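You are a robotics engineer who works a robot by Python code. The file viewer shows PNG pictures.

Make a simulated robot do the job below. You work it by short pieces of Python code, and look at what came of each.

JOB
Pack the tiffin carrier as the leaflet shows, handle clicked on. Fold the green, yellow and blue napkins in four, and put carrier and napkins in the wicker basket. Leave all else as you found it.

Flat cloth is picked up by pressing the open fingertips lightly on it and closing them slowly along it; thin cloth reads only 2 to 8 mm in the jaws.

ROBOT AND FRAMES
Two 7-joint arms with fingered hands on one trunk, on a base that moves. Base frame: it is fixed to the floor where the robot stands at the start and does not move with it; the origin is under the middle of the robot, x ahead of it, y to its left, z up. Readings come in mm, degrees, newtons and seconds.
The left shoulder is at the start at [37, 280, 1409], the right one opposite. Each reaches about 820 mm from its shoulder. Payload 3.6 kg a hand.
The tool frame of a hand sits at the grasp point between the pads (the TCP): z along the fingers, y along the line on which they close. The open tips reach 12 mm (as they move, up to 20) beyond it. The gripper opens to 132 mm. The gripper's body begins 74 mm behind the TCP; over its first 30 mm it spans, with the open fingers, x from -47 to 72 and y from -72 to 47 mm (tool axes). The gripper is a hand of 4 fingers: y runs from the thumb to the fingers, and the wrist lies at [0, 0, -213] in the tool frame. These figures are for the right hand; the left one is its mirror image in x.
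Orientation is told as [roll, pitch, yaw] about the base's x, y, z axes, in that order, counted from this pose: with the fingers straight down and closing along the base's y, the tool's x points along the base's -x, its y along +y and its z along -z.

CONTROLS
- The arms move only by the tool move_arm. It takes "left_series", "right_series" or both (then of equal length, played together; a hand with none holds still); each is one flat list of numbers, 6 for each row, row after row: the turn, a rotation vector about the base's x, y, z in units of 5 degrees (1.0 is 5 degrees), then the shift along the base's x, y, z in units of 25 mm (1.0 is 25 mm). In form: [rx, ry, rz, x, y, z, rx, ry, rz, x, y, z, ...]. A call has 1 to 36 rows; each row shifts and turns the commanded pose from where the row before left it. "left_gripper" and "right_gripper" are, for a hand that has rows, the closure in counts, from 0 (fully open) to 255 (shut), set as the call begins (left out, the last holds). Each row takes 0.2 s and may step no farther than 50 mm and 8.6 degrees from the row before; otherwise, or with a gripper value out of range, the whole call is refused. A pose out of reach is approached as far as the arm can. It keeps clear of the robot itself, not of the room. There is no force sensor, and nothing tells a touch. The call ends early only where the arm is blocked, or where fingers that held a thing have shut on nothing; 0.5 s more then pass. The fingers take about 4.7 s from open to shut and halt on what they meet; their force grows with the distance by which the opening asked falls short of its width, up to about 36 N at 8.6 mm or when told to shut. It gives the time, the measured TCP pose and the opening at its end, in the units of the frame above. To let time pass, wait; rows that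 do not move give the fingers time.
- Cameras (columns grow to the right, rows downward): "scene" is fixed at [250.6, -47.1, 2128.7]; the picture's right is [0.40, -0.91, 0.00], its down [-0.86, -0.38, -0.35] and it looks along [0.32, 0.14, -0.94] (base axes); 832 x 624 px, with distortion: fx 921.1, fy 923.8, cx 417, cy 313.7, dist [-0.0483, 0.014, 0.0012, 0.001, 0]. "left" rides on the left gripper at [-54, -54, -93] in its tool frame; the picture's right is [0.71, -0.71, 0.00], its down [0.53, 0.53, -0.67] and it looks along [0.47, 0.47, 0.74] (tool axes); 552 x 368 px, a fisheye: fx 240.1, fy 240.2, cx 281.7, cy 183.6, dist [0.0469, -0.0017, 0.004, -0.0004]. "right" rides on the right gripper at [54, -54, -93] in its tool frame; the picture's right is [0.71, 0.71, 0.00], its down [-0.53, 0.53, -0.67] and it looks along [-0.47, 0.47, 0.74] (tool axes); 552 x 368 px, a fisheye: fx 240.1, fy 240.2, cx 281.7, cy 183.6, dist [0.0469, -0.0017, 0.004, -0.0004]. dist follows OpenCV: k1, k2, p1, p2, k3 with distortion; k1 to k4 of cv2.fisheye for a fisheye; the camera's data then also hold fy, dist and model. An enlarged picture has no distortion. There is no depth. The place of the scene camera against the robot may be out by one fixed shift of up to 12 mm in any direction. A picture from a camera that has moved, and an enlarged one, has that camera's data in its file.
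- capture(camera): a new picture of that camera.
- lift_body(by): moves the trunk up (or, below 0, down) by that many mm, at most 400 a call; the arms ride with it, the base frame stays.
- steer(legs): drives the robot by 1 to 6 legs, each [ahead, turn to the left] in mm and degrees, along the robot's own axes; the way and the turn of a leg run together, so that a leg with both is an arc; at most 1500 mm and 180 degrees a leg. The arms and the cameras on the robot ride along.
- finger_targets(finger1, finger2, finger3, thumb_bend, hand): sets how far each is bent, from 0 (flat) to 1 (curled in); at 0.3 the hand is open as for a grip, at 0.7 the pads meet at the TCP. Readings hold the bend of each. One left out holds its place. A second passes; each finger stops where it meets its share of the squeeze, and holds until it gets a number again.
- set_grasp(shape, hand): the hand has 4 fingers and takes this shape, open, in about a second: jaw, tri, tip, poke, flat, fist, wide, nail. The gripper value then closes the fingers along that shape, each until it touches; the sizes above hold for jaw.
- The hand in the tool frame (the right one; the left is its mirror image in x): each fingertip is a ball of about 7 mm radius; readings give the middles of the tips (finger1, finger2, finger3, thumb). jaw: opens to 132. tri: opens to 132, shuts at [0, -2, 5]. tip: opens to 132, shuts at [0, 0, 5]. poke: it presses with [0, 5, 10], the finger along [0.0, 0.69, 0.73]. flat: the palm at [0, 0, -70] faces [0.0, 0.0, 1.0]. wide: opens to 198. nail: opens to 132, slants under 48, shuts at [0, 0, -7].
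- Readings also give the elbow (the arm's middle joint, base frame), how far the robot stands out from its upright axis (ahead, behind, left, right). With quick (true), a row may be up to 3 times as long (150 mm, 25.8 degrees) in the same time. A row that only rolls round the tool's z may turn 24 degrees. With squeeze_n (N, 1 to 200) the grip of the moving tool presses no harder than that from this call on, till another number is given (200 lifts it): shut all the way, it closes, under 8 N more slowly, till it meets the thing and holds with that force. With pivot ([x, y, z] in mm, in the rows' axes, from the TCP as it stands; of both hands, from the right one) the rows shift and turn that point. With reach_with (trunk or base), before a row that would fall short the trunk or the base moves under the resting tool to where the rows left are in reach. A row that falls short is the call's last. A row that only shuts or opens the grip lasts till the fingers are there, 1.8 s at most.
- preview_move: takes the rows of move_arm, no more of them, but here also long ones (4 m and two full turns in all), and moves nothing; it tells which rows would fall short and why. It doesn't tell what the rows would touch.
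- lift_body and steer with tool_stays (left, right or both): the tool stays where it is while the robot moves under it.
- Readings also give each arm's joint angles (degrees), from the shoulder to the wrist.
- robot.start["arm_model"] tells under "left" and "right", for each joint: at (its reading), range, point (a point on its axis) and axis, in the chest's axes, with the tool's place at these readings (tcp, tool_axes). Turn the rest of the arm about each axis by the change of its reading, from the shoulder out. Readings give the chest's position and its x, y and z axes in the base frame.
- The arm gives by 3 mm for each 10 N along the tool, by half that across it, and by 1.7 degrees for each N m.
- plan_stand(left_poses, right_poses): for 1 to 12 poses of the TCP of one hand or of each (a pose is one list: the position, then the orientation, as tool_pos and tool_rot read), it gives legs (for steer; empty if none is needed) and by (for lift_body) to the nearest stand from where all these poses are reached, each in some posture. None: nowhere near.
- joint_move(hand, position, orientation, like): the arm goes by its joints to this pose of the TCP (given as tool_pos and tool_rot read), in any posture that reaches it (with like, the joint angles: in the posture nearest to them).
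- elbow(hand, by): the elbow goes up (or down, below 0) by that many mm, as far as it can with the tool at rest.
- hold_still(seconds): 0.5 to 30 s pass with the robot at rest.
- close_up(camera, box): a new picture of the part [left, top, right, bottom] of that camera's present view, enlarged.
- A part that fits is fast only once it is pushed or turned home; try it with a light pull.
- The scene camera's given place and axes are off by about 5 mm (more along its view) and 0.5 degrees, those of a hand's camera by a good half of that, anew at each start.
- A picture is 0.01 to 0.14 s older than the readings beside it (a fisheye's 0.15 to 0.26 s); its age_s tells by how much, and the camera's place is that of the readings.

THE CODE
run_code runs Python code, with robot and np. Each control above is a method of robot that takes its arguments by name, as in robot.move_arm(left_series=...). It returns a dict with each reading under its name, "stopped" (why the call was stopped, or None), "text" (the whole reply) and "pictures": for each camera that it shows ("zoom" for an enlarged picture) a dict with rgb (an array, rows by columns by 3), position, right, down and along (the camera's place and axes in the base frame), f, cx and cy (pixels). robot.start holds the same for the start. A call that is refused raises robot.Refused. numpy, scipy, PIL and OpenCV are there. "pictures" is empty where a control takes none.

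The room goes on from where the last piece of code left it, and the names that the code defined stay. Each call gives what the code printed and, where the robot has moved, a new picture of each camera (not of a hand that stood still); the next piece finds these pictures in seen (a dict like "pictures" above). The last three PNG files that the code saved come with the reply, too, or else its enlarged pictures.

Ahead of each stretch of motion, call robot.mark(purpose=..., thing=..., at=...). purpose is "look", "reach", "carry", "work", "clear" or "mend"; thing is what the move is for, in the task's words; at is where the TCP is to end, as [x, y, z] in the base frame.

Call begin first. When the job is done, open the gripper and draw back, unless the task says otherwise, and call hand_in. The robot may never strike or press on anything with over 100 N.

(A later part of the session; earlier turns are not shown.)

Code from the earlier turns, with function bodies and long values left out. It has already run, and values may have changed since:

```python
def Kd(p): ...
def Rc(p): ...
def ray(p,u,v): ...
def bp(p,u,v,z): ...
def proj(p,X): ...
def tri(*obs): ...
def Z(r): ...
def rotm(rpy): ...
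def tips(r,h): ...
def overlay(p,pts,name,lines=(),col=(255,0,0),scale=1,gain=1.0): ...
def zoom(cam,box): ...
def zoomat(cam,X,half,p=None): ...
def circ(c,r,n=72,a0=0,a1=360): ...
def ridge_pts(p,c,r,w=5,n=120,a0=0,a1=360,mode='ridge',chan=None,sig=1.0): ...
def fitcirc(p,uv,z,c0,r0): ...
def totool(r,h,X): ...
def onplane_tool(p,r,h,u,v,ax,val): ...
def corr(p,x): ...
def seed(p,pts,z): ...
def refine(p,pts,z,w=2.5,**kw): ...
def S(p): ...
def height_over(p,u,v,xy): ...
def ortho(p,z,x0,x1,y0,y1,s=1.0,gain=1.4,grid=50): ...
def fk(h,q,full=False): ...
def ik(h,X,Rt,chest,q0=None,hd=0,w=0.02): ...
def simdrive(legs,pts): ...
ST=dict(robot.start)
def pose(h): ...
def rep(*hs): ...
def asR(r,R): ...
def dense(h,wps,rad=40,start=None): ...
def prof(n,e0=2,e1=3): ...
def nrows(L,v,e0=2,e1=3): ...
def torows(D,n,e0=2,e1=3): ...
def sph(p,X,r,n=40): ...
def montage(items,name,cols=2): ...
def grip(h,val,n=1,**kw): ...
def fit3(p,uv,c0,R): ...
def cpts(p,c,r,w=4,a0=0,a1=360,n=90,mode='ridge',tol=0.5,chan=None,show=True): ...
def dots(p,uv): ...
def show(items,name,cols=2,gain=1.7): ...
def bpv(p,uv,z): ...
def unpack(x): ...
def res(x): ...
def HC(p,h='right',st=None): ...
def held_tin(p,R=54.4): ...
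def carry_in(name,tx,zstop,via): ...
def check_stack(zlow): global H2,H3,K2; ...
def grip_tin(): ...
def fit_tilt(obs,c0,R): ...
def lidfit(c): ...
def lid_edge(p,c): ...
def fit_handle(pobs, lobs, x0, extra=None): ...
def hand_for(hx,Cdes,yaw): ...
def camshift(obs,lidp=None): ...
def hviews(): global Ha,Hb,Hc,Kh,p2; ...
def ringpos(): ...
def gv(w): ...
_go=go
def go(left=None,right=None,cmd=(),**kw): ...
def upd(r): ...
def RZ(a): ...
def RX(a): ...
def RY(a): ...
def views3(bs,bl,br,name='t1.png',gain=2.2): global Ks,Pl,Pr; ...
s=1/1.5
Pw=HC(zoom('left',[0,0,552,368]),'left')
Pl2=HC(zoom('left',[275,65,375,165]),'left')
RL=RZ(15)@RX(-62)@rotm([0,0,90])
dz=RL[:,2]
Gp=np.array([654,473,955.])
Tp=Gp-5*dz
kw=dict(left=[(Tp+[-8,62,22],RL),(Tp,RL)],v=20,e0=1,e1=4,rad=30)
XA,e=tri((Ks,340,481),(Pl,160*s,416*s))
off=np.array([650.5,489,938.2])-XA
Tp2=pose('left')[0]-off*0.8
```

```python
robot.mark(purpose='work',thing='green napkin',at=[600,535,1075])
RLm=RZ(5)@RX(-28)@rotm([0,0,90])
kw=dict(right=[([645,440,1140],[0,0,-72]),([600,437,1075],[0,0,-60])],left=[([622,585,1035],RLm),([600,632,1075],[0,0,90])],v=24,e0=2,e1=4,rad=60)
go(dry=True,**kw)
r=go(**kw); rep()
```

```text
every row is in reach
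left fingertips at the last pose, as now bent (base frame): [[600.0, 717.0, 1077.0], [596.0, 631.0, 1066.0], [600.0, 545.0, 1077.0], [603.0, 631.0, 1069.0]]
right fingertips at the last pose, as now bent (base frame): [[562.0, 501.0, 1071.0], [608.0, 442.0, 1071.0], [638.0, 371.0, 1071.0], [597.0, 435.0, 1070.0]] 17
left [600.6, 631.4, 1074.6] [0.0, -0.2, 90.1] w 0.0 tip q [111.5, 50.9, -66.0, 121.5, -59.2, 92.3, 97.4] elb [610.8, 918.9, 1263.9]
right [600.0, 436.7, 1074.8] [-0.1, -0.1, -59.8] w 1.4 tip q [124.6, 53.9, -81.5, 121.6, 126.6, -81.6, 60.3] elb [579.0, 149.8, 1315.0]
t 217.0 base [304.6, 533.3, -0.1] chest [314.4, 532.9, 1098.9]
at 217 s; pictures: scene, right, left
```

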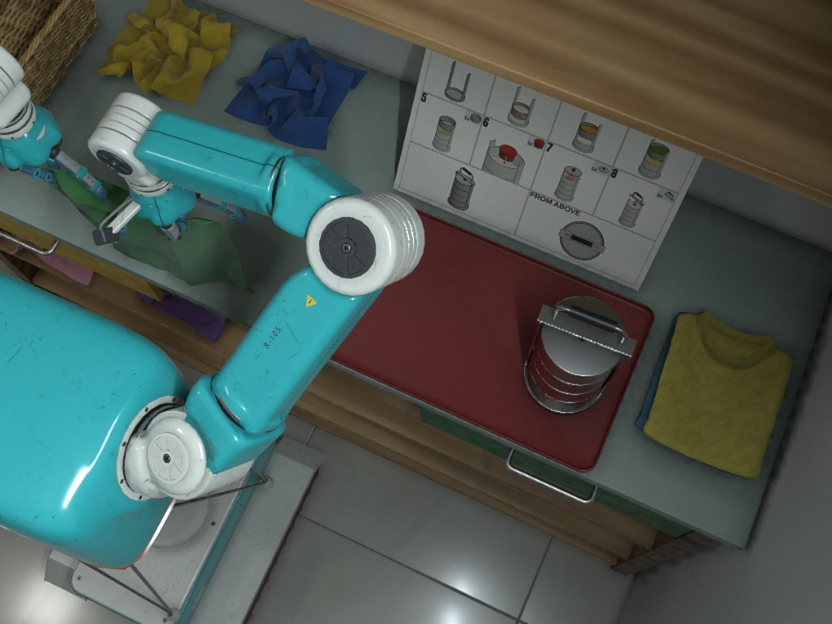

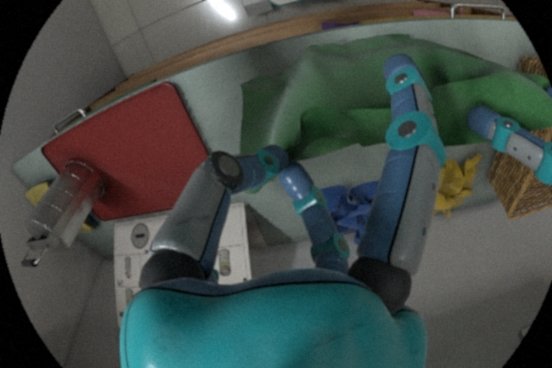

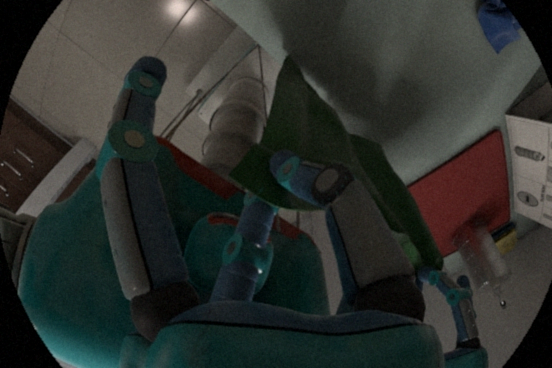

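```python
views3([30,130,280,320],[200,30,470,300],[200,10,552,220])
```

```text
at 219 s; pictures: t1.png, t2.png, t3.png
```

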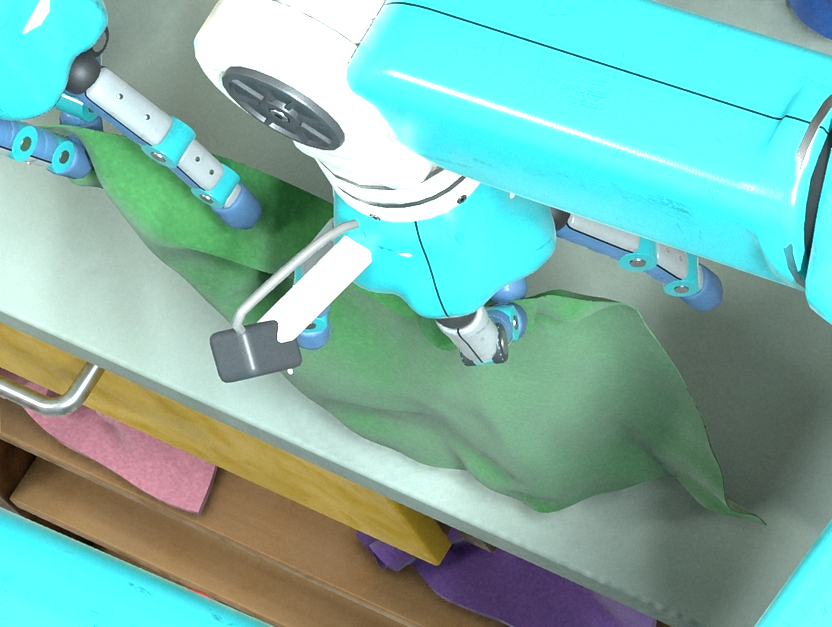

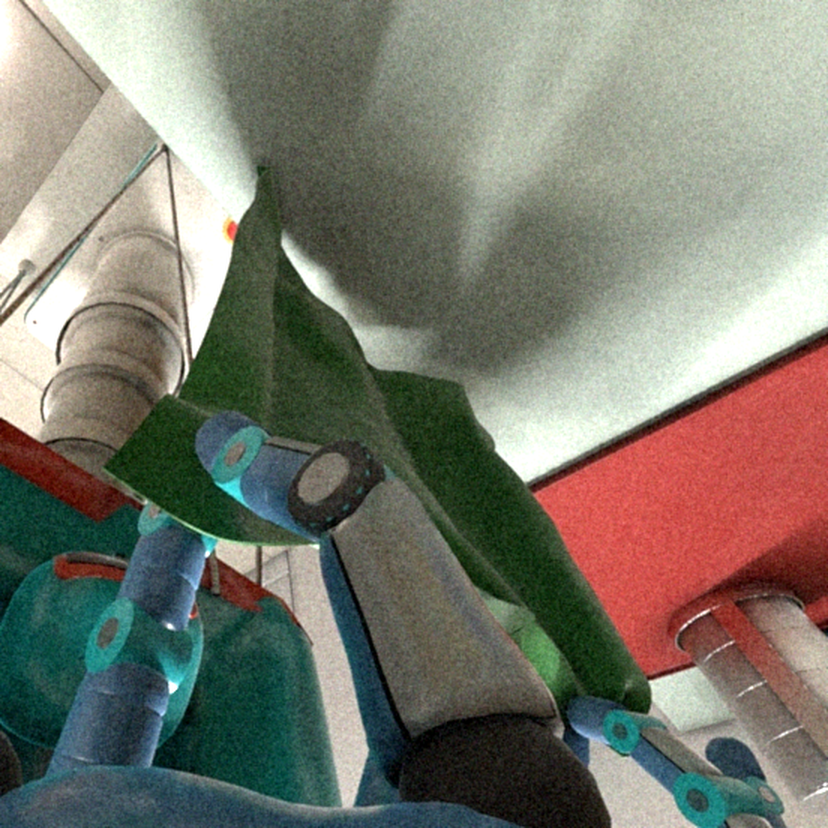

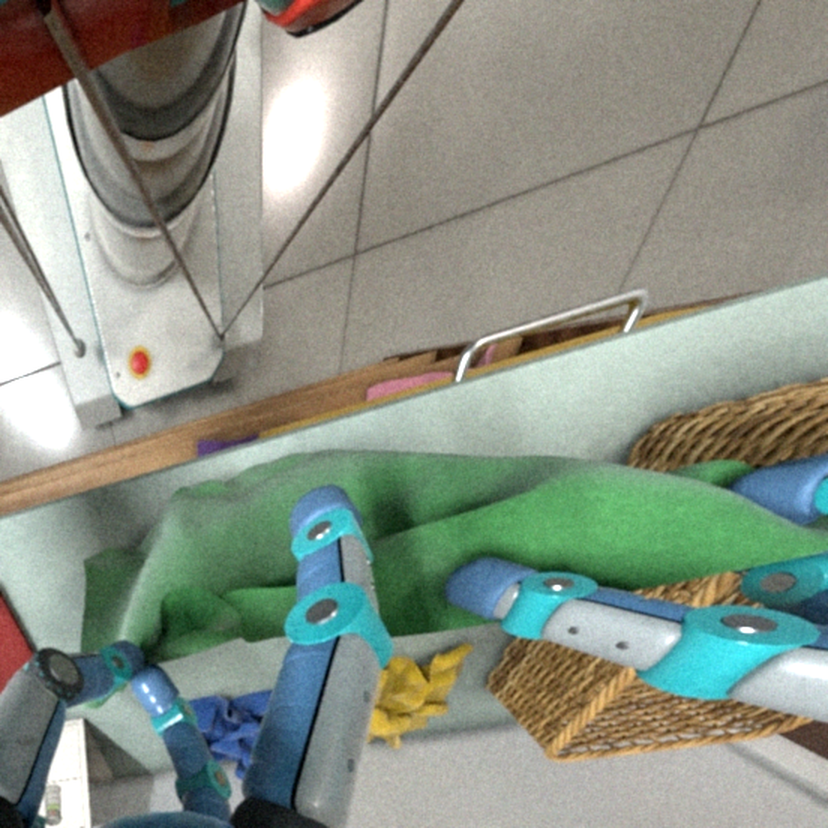

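```python
s=1/1.5
print('BR',tri((Ks,765,524),(Pr,85*s,560*s),(Pl,462*s,383*s)),tri((Ks,765,524),(Pl,462*s,383*s)))
for z in (810,820,830,840): print(z,'BL',bp(Pl,262*s,168*s,z),proj(Pr,bp(Pl,262*s,168*s,z))[0]*1.5,proj(Ks,bp(Pl,262*s,168*s,z))[0])
def onx(p,u,v,x): d=ray(p,u,v); return p['position']+d*(x-p['position'][0])/d[0]
for u,v in [(225,158),(330,198),(630,308),(550,291),(700,400),(725,500)]: print([onx(Ks,u,v,x) for x in (600,615)])
print('A corner',onx(Pl,104*s,468*s,600),onx(Pl,320*s,545*s,600))
```

```text
BR (array([635.9, 384.6, 803.2]), [8.0, 16.2, 11.4]) (array([637. , 394.5, 799.6]), [3.4, 3.4])
810 BL [622.  620.9 810. ] [333.8 476.2] [322.5 370.9]
820 BL [622.9 622.7 820. ] [340.8 478.6] [313.8 359.1]
830 BL [623.8 624.5 830. ] [348.1 481.1] [305.  347.1]
840 BL [624.7 626.3 840. ] [355.8 483.8] [296.1 335.1]
[array([ 600. ,  545.1, 1111.9]), array([ 615. ,  571.1, 1067.9])]
[array([ 600. ,  497.9, 1115.6]), array([ 615. ,  521.9, 1071.7])]
[array([ 600. ,  366.7, 1130.3]), array([ 615. ,  384.9, 1087. ])]
[array([ 600. ,  404.4, 1113.5]), array([ 615. ,  424.2, 1069.5])]
[array([ 600. ,  352.2, 1061.6]), array([ 615. ,  369.8, 1015.3])]
[array([600. , 364.1, 948.4]), array([615. , 382.2, 897.2])]
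A corner [ 600.   659.2 1100.1] [ 600.   595.7 1076.9]
at 219 s; pictures: none, as the robot has not moved
```

```python
robot.mark(purpose='work',thing='green napkin',at=[850,535,885])
yR,yL=428,642
kw=dict(right=[([615,yR,1040],[0,0,-65]),([700,yR,965],None),([850,yR,885],None)],left=[([615,yL,1040],[0,0,90]),([700,yL,965],None),([850,yL,885],None)],v=22,e0=2,e1=3,rad=50)
go(dry=True,**kw)
r=go(**kw); rep()
views3([30,60,330,300],[100,0,552,300],[100,0,552,300])
```

```text
every row is in reach
left fingertips at the last pose, as now bent (base frame): [[850.0, 717.0, 881.0], [845.0, 642.0, 876.0], [849.0, 567.0, 881.0], [852.0, 642.0, 879.0]]
right fingertips at the last pose, as now bent (base frame): [[818.0, 496.0, 881.0], [859.0, 432.0, 881.0], [882.0, 359.0, 881.0], [847.0, 427.0, 880.0]] 18
left [849.7, 642.2, 884.4] [0.0, 0.3, 90.0] w 0.0 tip q [90.8, 33.3, -80.6, 71.4, -84.9, 83.3, 55.7] elb [663.0, 864.1, 1128.9]
right [849.6, 427.9, 884.7] [0.3, 0.0, -65.0] w 1.4 tip q [99.7, 33.1, -96.1, 71.2, 107.5, -73.8, 29.2] elb [661.0, 217.0, 1170.0]
t 223.2 base [304.6, 533.3, -0.1] chest [314.9, 533.0, 1099.1]
at 223 s; pictures: scene, right, left, t1.png, t2.png, t3.png
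```

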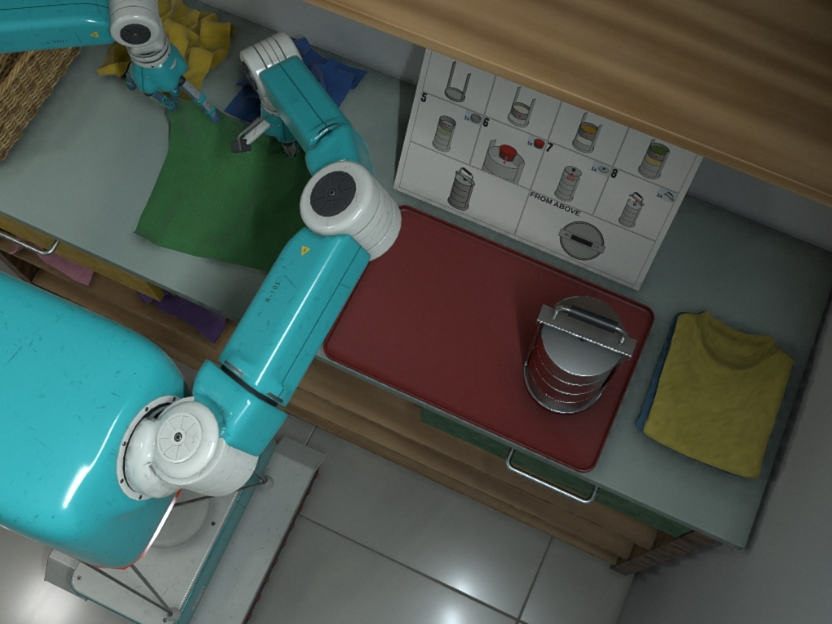

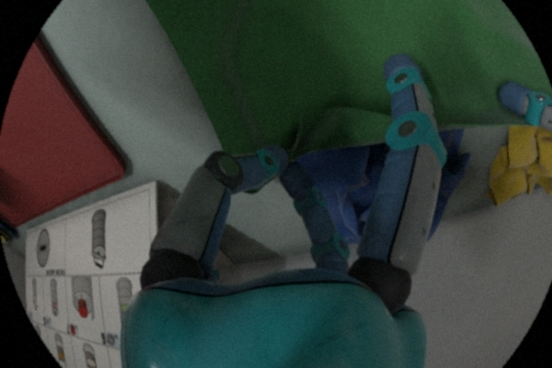

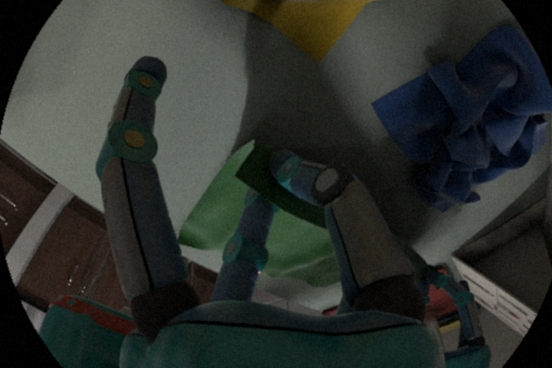

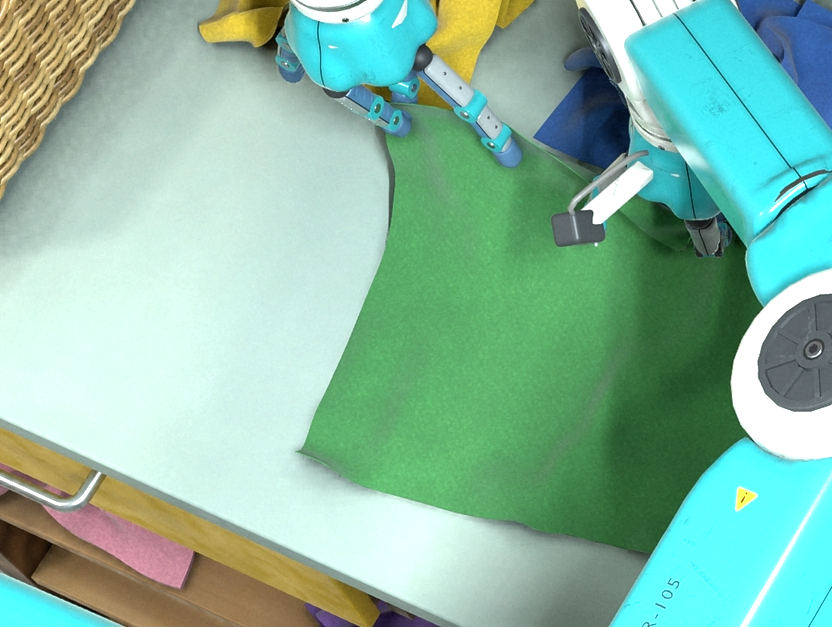

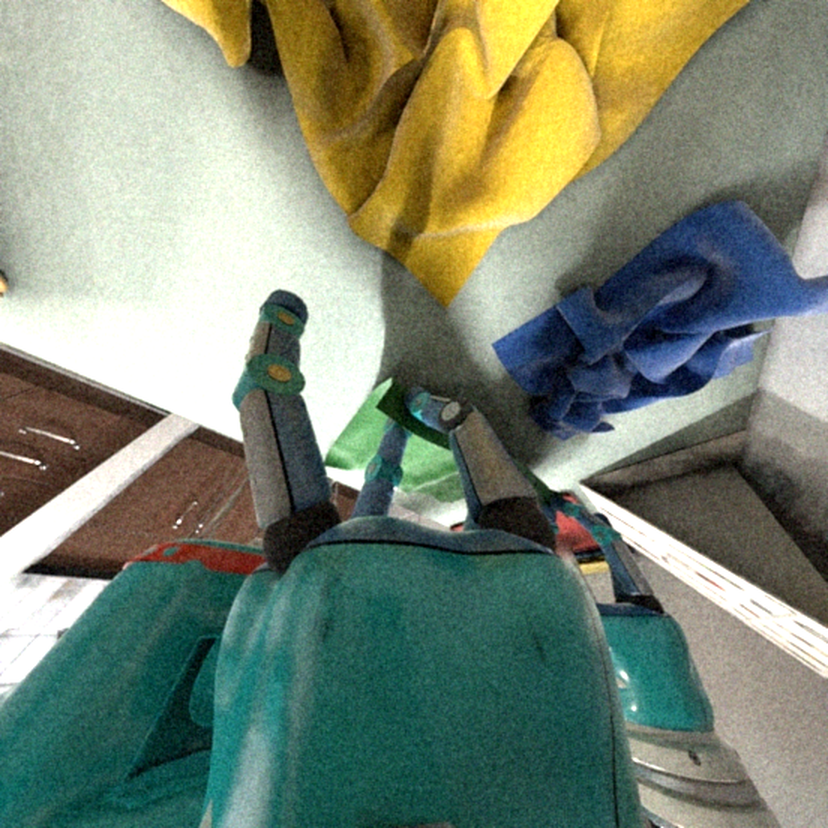

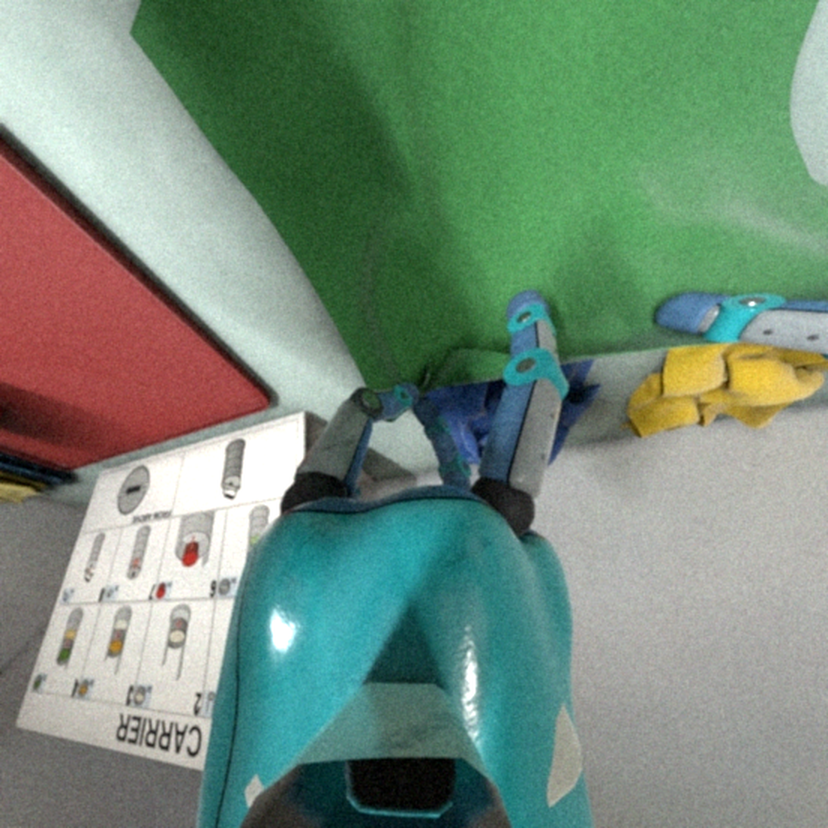

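```python
rep('left','right')
views3([30,60,330,300],None,None) if False else None
for uv in [(297,452),(385,494),(510,521),(645,552),(385,245)]:
    print(uv, np.round(bp(Ks,*uv,802),1))
for uv in [(132,35),(265,210)]:
    print(uv, np.round(bp(Pr,uv[0]/1.5,uv[1]/1.5,802),1))
import inspect
```

```text
left [849.7, 642.2, 884.4] [0.0, 0.3, 90.0] w 0.0 tip q [90.8, 33.3, -80.6, 71.4, -84.9, 83.3, 55.7] elb [663.0, 864.1, 1128.9]
right [849.6, 427.9, 884.7] [0.3, 0.0, -65.0] w 1.4 tip q [99.7, 33.1, -96.1, 71.2, 107.5, -73.8, 29.2] elb [661.0, 217.0, 1170.0]
t 223.2 base [304.6, 533.3, -0.1] chest [314.9, 533.0, 1099.1]
(297, 452) [643.1 622.9 802. ]
(385, 494) [640.2 559.5 802. ]
(510, 521) [655.1 481.2 802. ]
(645, 552) [670.  396.9 802. ]
(385, 245) [791.7 644.7 802. ]
(132, 35) [670.7 360.2 802. ]
(265, 210) [731.5 371.  802. ]
at 223 s; pictures: none, as the robot has not moved
```

```python
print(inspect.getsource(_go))
Ks=S(zoom('scene',[30,60,330,300]))
Pl=HC(Z(robot.capture(camera='left')),'left'); Pr=HC(Z(robot.capture(camera='right')))
ortho(Ks,802,580,1100,300,900,1.5,gain=2).save('t1.png')
overlay(Pl,[],'t2.png',gain=2.4,scale=1.8); overlay(Pr,[],'t3.png',gain=2.0,scale=1.8)
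```

```text
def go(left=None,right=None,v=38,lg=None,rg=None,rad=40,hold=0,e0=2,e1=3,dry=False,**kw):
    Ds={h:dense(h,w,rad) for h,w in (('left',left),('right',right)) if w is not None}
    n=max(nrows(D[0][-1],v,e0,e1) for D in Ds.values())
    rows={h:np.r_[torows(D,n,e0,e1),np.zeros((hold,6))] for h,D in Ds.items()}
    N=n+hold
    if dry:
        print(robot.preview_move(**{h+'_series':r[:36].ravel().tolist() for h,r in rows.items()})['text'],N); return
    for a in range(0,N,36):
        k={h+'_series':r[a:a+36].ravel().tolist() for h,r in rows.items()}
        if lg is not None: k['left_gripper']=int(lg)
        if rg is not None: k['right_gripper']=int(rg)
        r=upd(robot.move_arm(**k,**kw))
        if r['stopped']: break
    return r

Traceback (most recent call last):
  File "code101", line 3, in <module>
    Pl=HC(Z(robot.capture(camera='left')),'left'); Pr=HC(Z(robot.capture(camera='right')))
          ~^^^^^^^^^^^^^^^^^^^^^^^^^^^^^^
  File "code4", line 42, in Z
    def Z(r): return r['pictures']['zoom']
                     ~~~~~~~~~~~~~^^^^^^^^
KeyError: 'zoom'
at 223 s; pictures: 373_zoom.png
```

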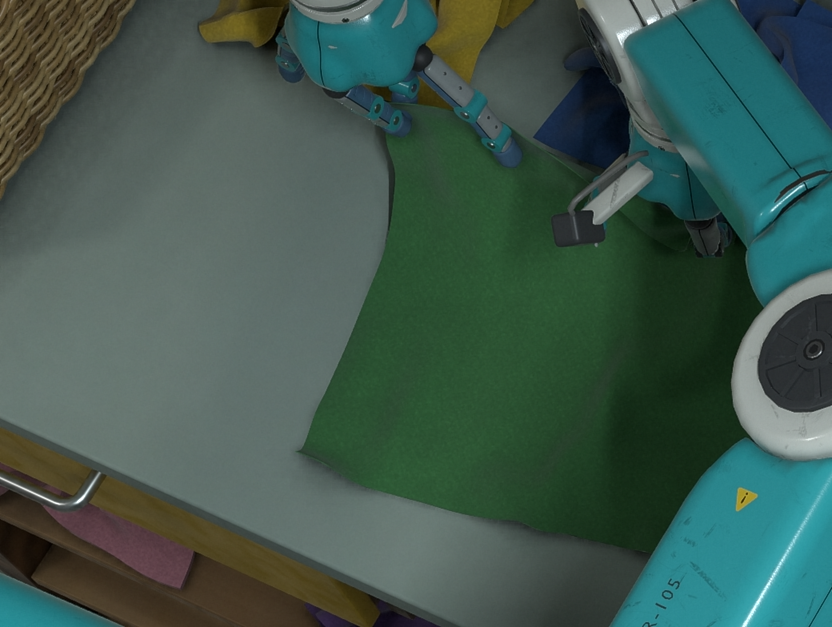

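```python
def cap(h): return HC(robot.capture(camera=h)['pictures'][h],h)
Pl=cap('left'); Pr=cap('right')
ortho(Ks,802,580,1100,300,900,1.5,gain=2).save('t1.png')
overlay(Pl,[],'t2.png',gain=2.4,scale=1.8); overlay(Pr,[],'t3.png',gain=2.0,scale=1.8)
```

```text
at 223 s; pictures: t1.png, t2.png, t3.png
```

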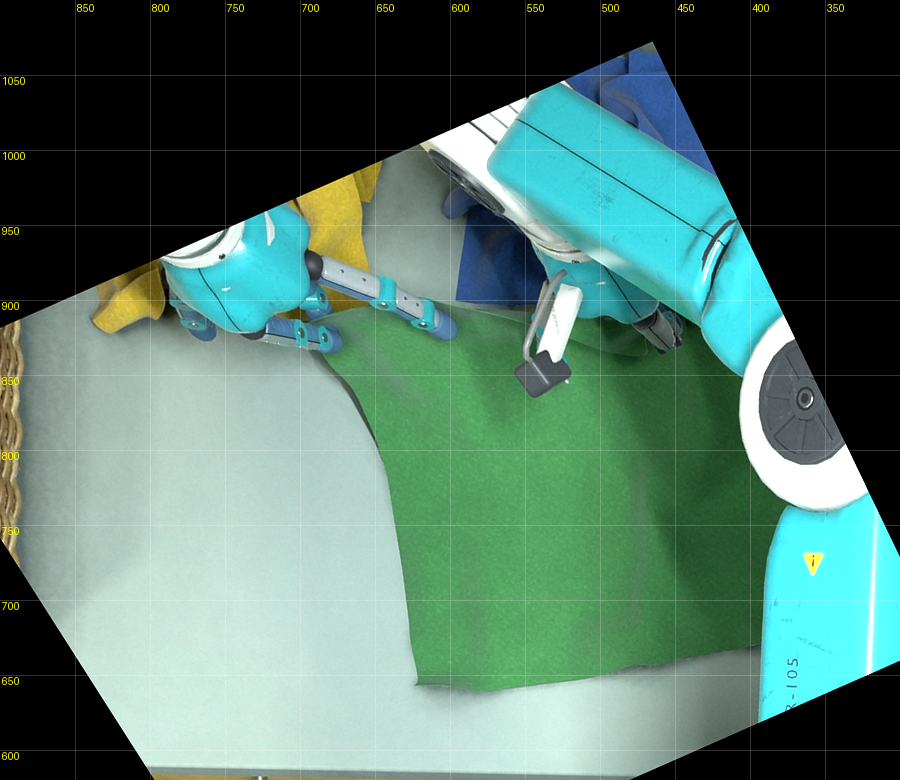

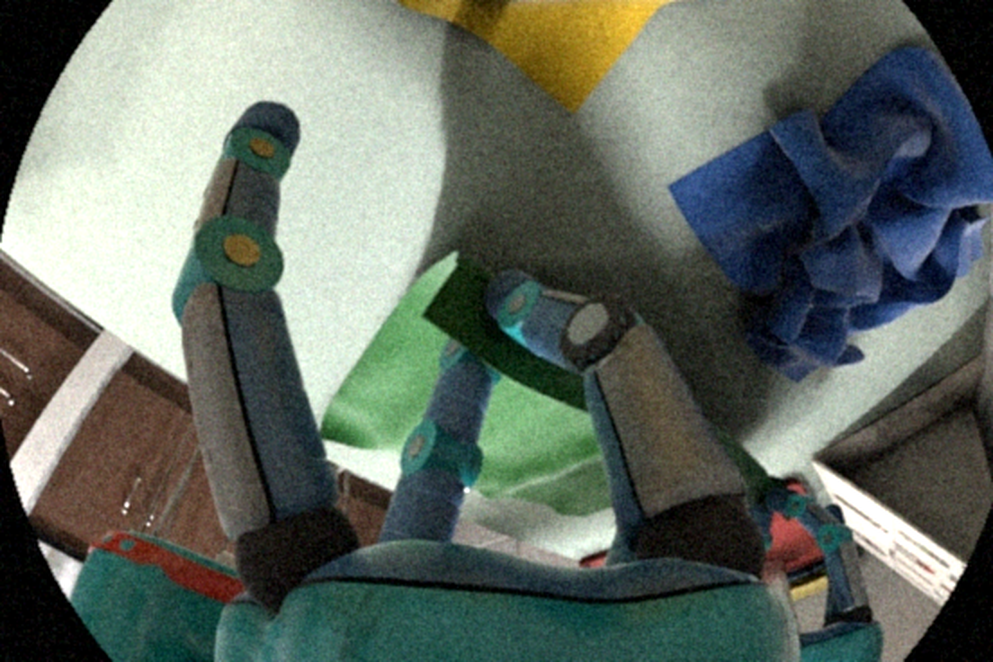

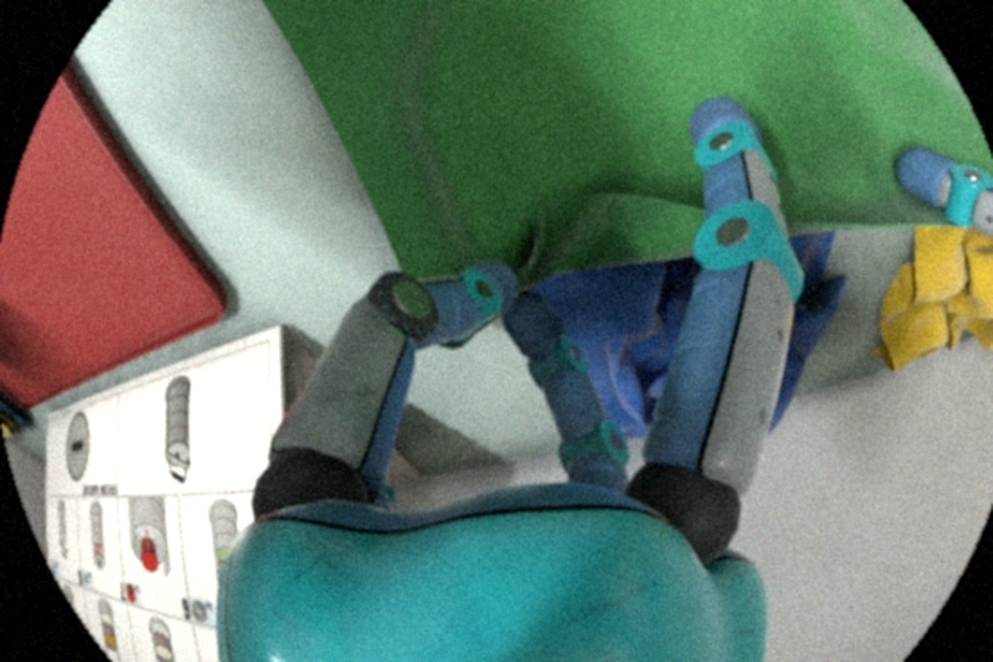

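```python
Pl=HC(zoom('left',[160,180,280,260]),'left'); K2=S(zoom('scene',[115,205,195,265]))
overlay(Pl,[],'t1.png',gain=2.2); overlay(K2,[],'t2.png',gain=2.2)
Pr=HC(zoom('right',[200,80,400,215]));overlay(Pr,[],'t3.png',gain=2.6)
print(Pl['rgb'].shape,K2['rgb'].shape)
```

```text
(552, 552, 3) (627, 832, 3)
at 223 s; pictures: t1.png, t2.png, t3.png
```

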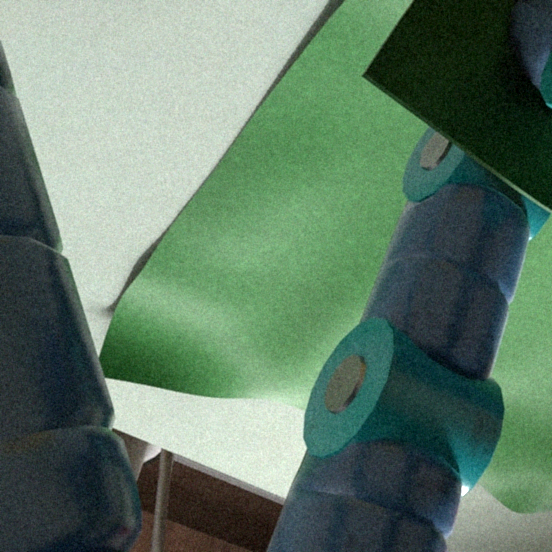

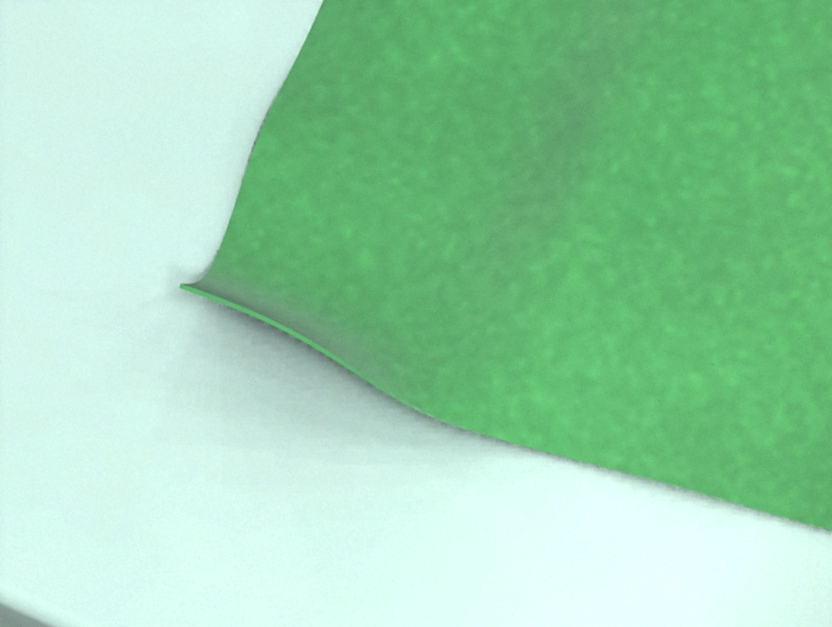

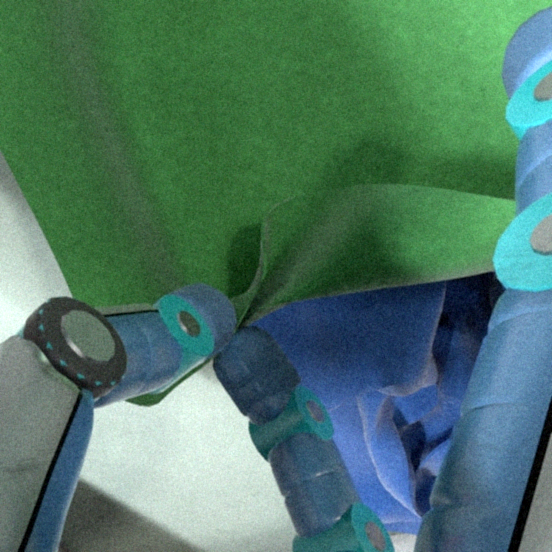

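```python
print(tri((K2,181,287),(Pl,98,378)))
for uv in [(440,420),(600,468),(830,528),(250,160),(325,0)]: print(np.round(bp(K2,*uv,802),1))
def frame(th): 
    t=np.radians(th); return np.array([np.cos(t),np.sin(t),0]),np.array([-np.sin(t),np.cos(t),0])
u,v=frame(9)
CL=np.array([630,617,802.]); CR=np.array([672,358,802.]); ez=np.array([0,0,1.])
RLe=RZ(9)@RY(-20)@rotm([0,0,90]); print(RLe[:,2])
Lp=[(CL+178*u-16*v+106*ez,None),(CL+137*u-18*v+117*ez,RZ(4)@RY(-5)@rotm([0,0,90])),(CL+78*u-18*v+82*ez,RZ(9)@RY(-15)@rotm([0,0,90])),(CL+30*u-18*v+42*ez,RLe)]
Rp=[(CR+162*u+36*v+98*ez,None),(CR+137*u+34*v+104*ez,[0,0,-58]),(CR+85*u+32*v+74*ez,[0,0,-46]),(CR+43*u+32*v+40*ez,[0,0,-38])]
for a,b in zip(Lp,Rp): print(np.round(a[0]),np.round(b[0]),np.linalg.norm(a[0]-b[0]))
go(left=Lp,right=Rp,v=16,dry=True)
```

```text
(array([637.7, 615.3, 819.4]), [0.3, 0.3])
[639.3 576.  802. ]
[642.2 549.5 802. ]
[647.6 512.3 802. ]
[666.1 625.1 802. ]
[695.1 628.3 802. ]
[ 0.3  0.1 -0.9]
[808. 629. 908.] [826. 419. 900.] 211.06964924149378
[768. 621. 919.] [802. 413. 906.] 210.78501159815337
[710. 611. 884.] [751. 403. 876.] 212.68139692848317
[662. 604. 844.] [709. 396. 842.] 212.84964929678856
every row is in reach
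left fingertips at the last pose, as now bent (base frame): [[652.0, 678.0, 840.0], [661.0, 603.0, 834.0], [675.0, 530.0, 840.0], [667.0, 604.0, 840.0]]
right fingertips at the last pose, as now bent (base frame): [[650.0, 443.0, 838.0], [715.0, 404.0, 838.0], [769.0, 349.0, 838.0], [707.0, 394.0, 837.0]] 17
at 223 s; pictures: scene
```

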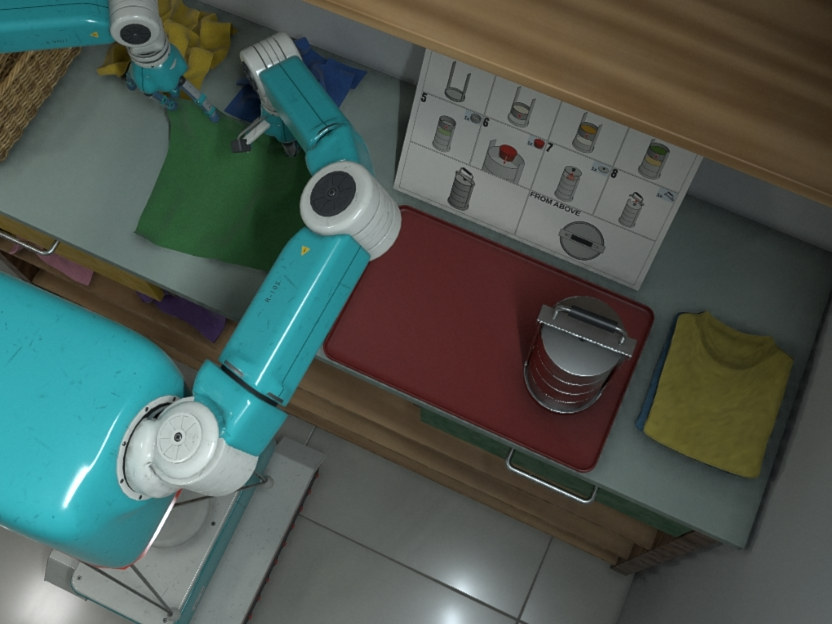

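```python
robot.mark(purpose='work',thing='green napkin (first fold)',at=[652,604,822])
r=go(left=Lp,right=Rp,v=16,squeeze_n=25); rep('left','right')
views3([30,90,330,315],[100,40,460,280],[100,40,460,280])
```

```text
left [661.8, 603.7, 844.1] [-19.8, 0.0, 98.9] w 0.0 tip q [93.0, 32.7, -91.4, 125.3, -113.9, 83.4, 124.1] elb [664.0, 858.0, 1134.8]
right [709.7, 395.7, 842.9] [-0.4, 0.0, -38.2] w 1.4 tip q [97.7, 47.0, -99.4, 111.4, 94.4, -65.4, 29.3] elb [641.1, 143.0, 1177.0]
t 227.2 base [304.6, 533.3, -0.1] chest [314.4, 532.7, 1099.3]
at 227 s; pictures: scene, right, left, t1.png, t2.png, t3.png
```

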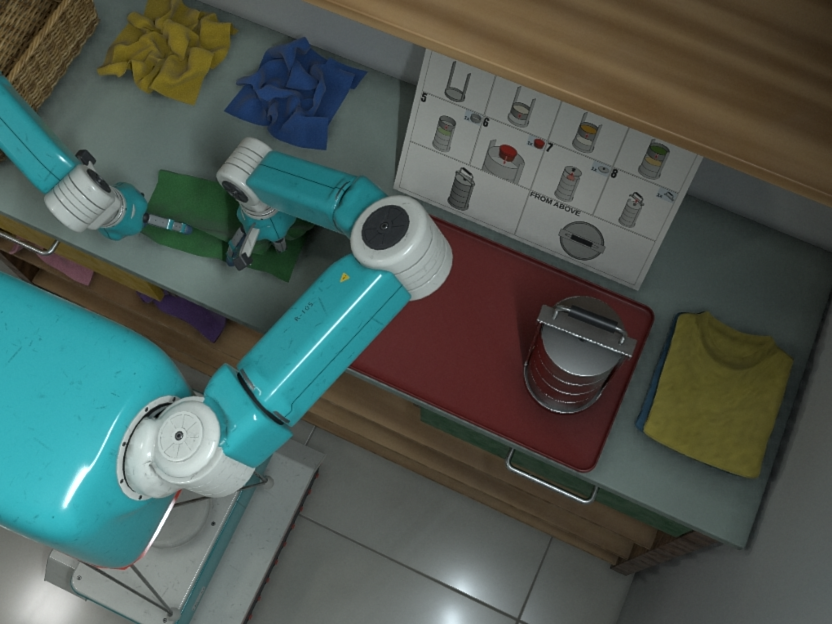

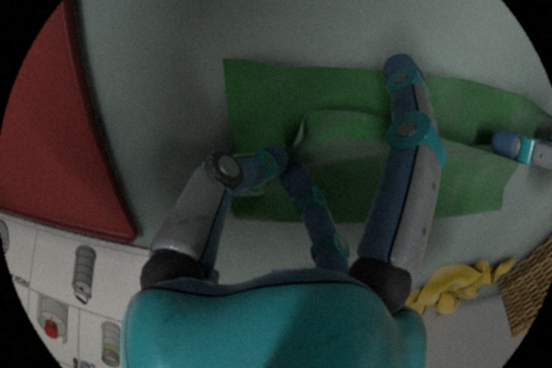

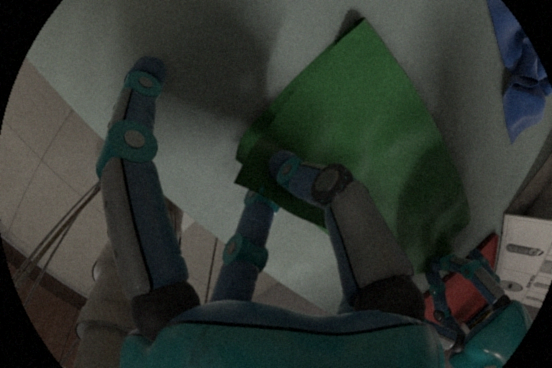

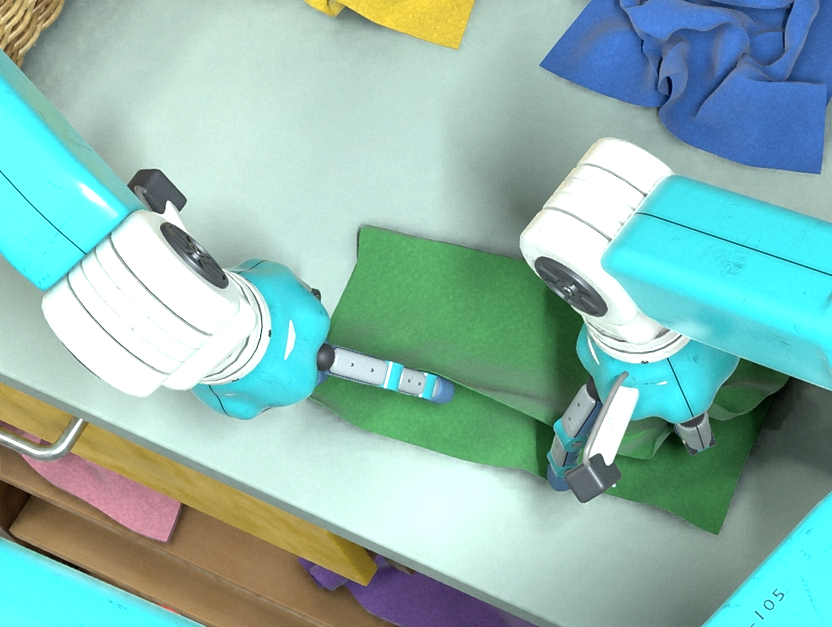

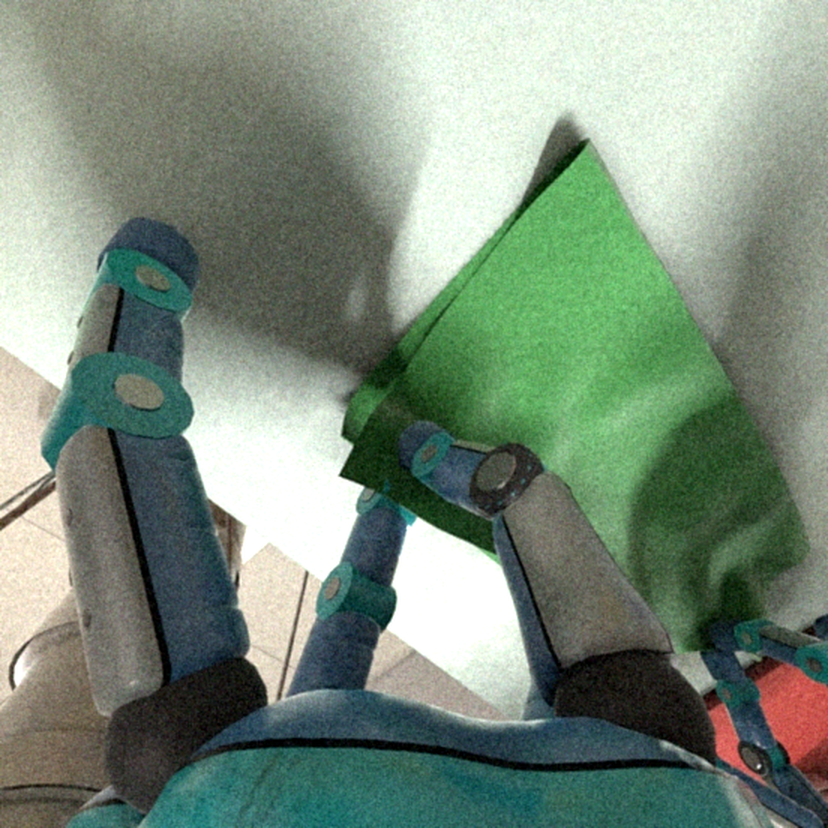

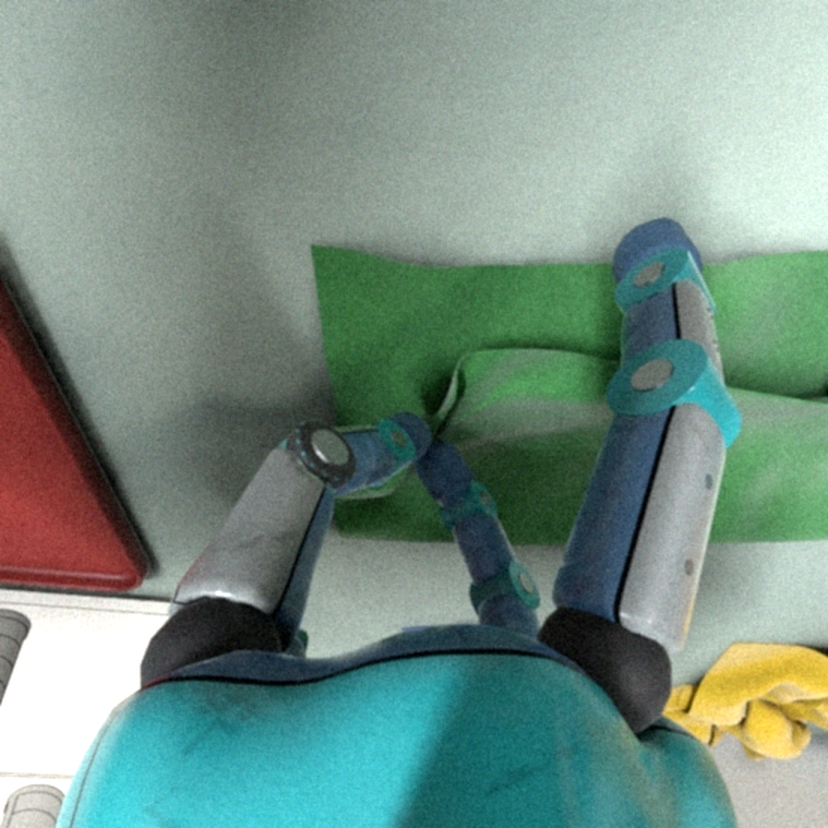

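```python
Ks=S(zoom('scene',[220,195,340,285])); overlay(Ks,[],'t1.png',gain=3)
Pr=HC(zoom('right',[215,90,365,240])); overlay(Pr,[],'t2.png',gain=3,scale=1.5)
Pl=HC(zoom('left',[380,200,500,300]),'left'); overlay(Pl,[],'t3.png',gain=3.5,scale=1.5)
```

```text
at 227 s; pictures: t1.png, t2.png, t3.png
```

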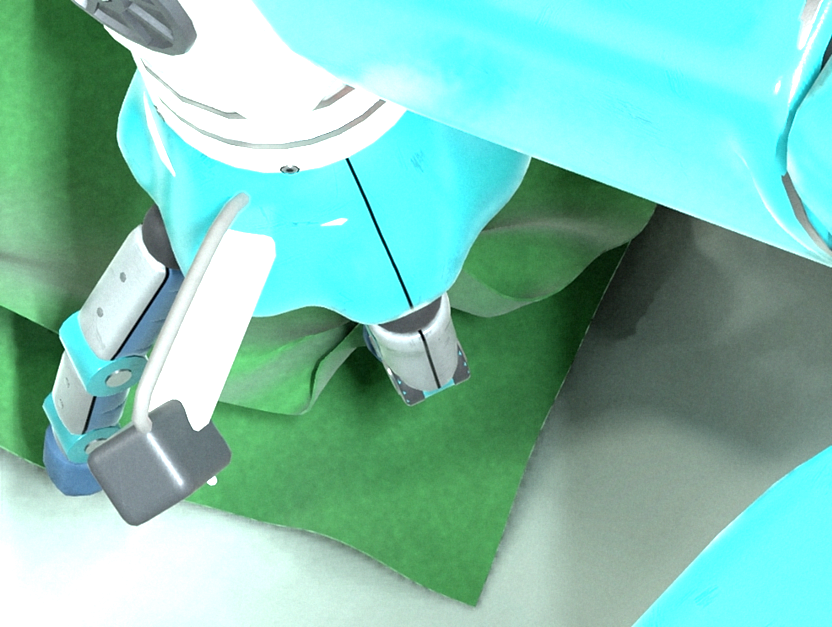

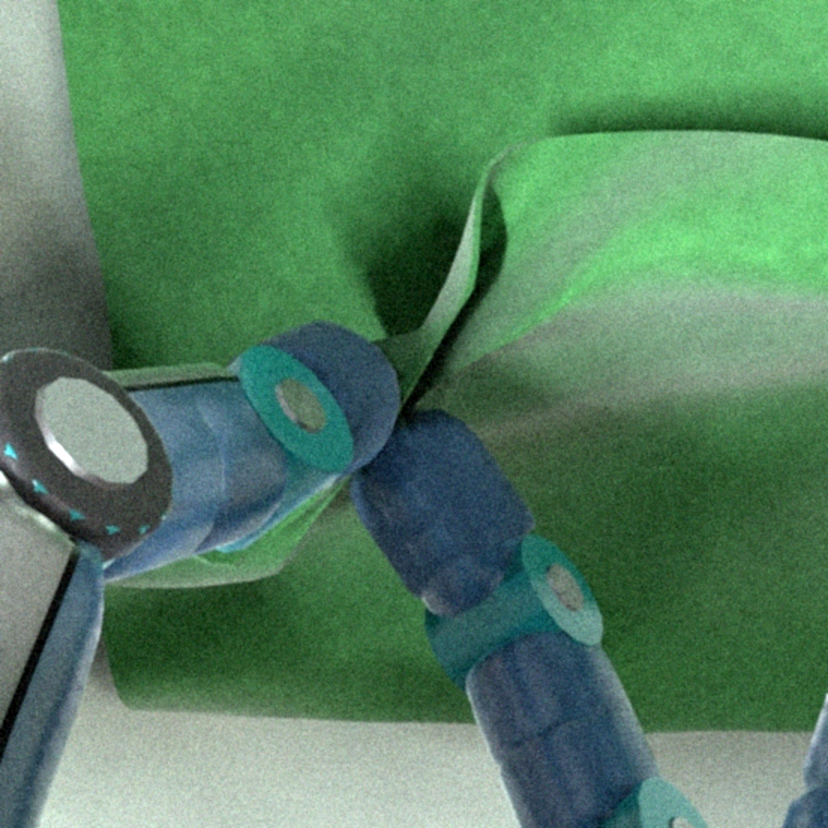

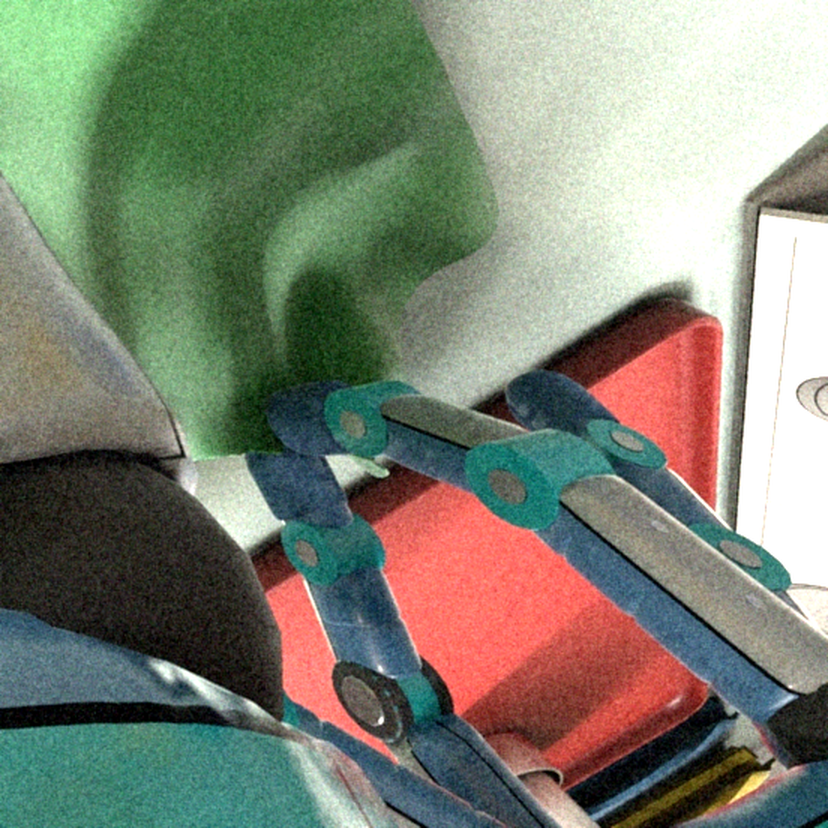

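```python
c=bp(Ks,476,605,803); c2=bp(Pr if False else HC(seen['right']),224.5,58.5,803); print(c,c2)
CR=np.array([670,358,802.]); CL=np.array([629,619,802.])
r=go(left=[(CL+21*u-19*v+20*ez,None)],right=[(CR+30*u+29*v+18*ez,None)],v=10); rep('left','right')
robot.mark(purpose='clear',thing='green napkin (first fold)',at=[650,605,880])
r=upd(robot.move_arm(left_series=[0]*6*2,right_series=[0]*6*2,left_gripper=gv(34),right_gripper=gv(40))); rep('left','right')
print(gv(34),gv(40))
views3([30,90,330,315],[100,40,460,280],[100,40,460,280])
```

```text
[666.7 356.3 803. ] [664.6 358.9 803. ]
left [653.2, 603.7, 822.5] [-19.8, -0.1, 98.9] w 0.0 tip q [90.7, 30.9, -93.4, 125.5, -117.3, 83.6, 126.4] elb [664.9, 853.0, 1117.9]
right [694.7, 392.0, 819.6] [-0.4, 0.0, -38.3] w 1.4 tip q [96.5, 46.6, -102.2, 114.0, 90.7, -62.4, 32.8] elb [641.9, 141.9, 1168.8]
t 228.6 base [304.6, 533.3, -0.1] chest [314.7, 533.0, 1098.5]
left [653.2, 603.8, 822.6] [-19.8, -0.1, 98.9] w 35.5 tip q [90.7, 30.9, -93.4, 125.5, -117.3, 83.6, 126.3] elb [664.9, 853.0, 1117.9]
right [694.6, 391.8, 819.7] [-0.4, 0.0, -38.3] w 40.1 tip q [96.5, 46.6, -102.2, 114.0, 90.7, -62.5, 32.8] elb [641.9, 141.9, 1168.8]
t 230.0 base [304.6, 533.3, -0.1] chest [314.7, 532.9, 1098.5]
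189 178
at 230 s; pictures: scene, right, left, t1.png, t2.png, t3.png
```

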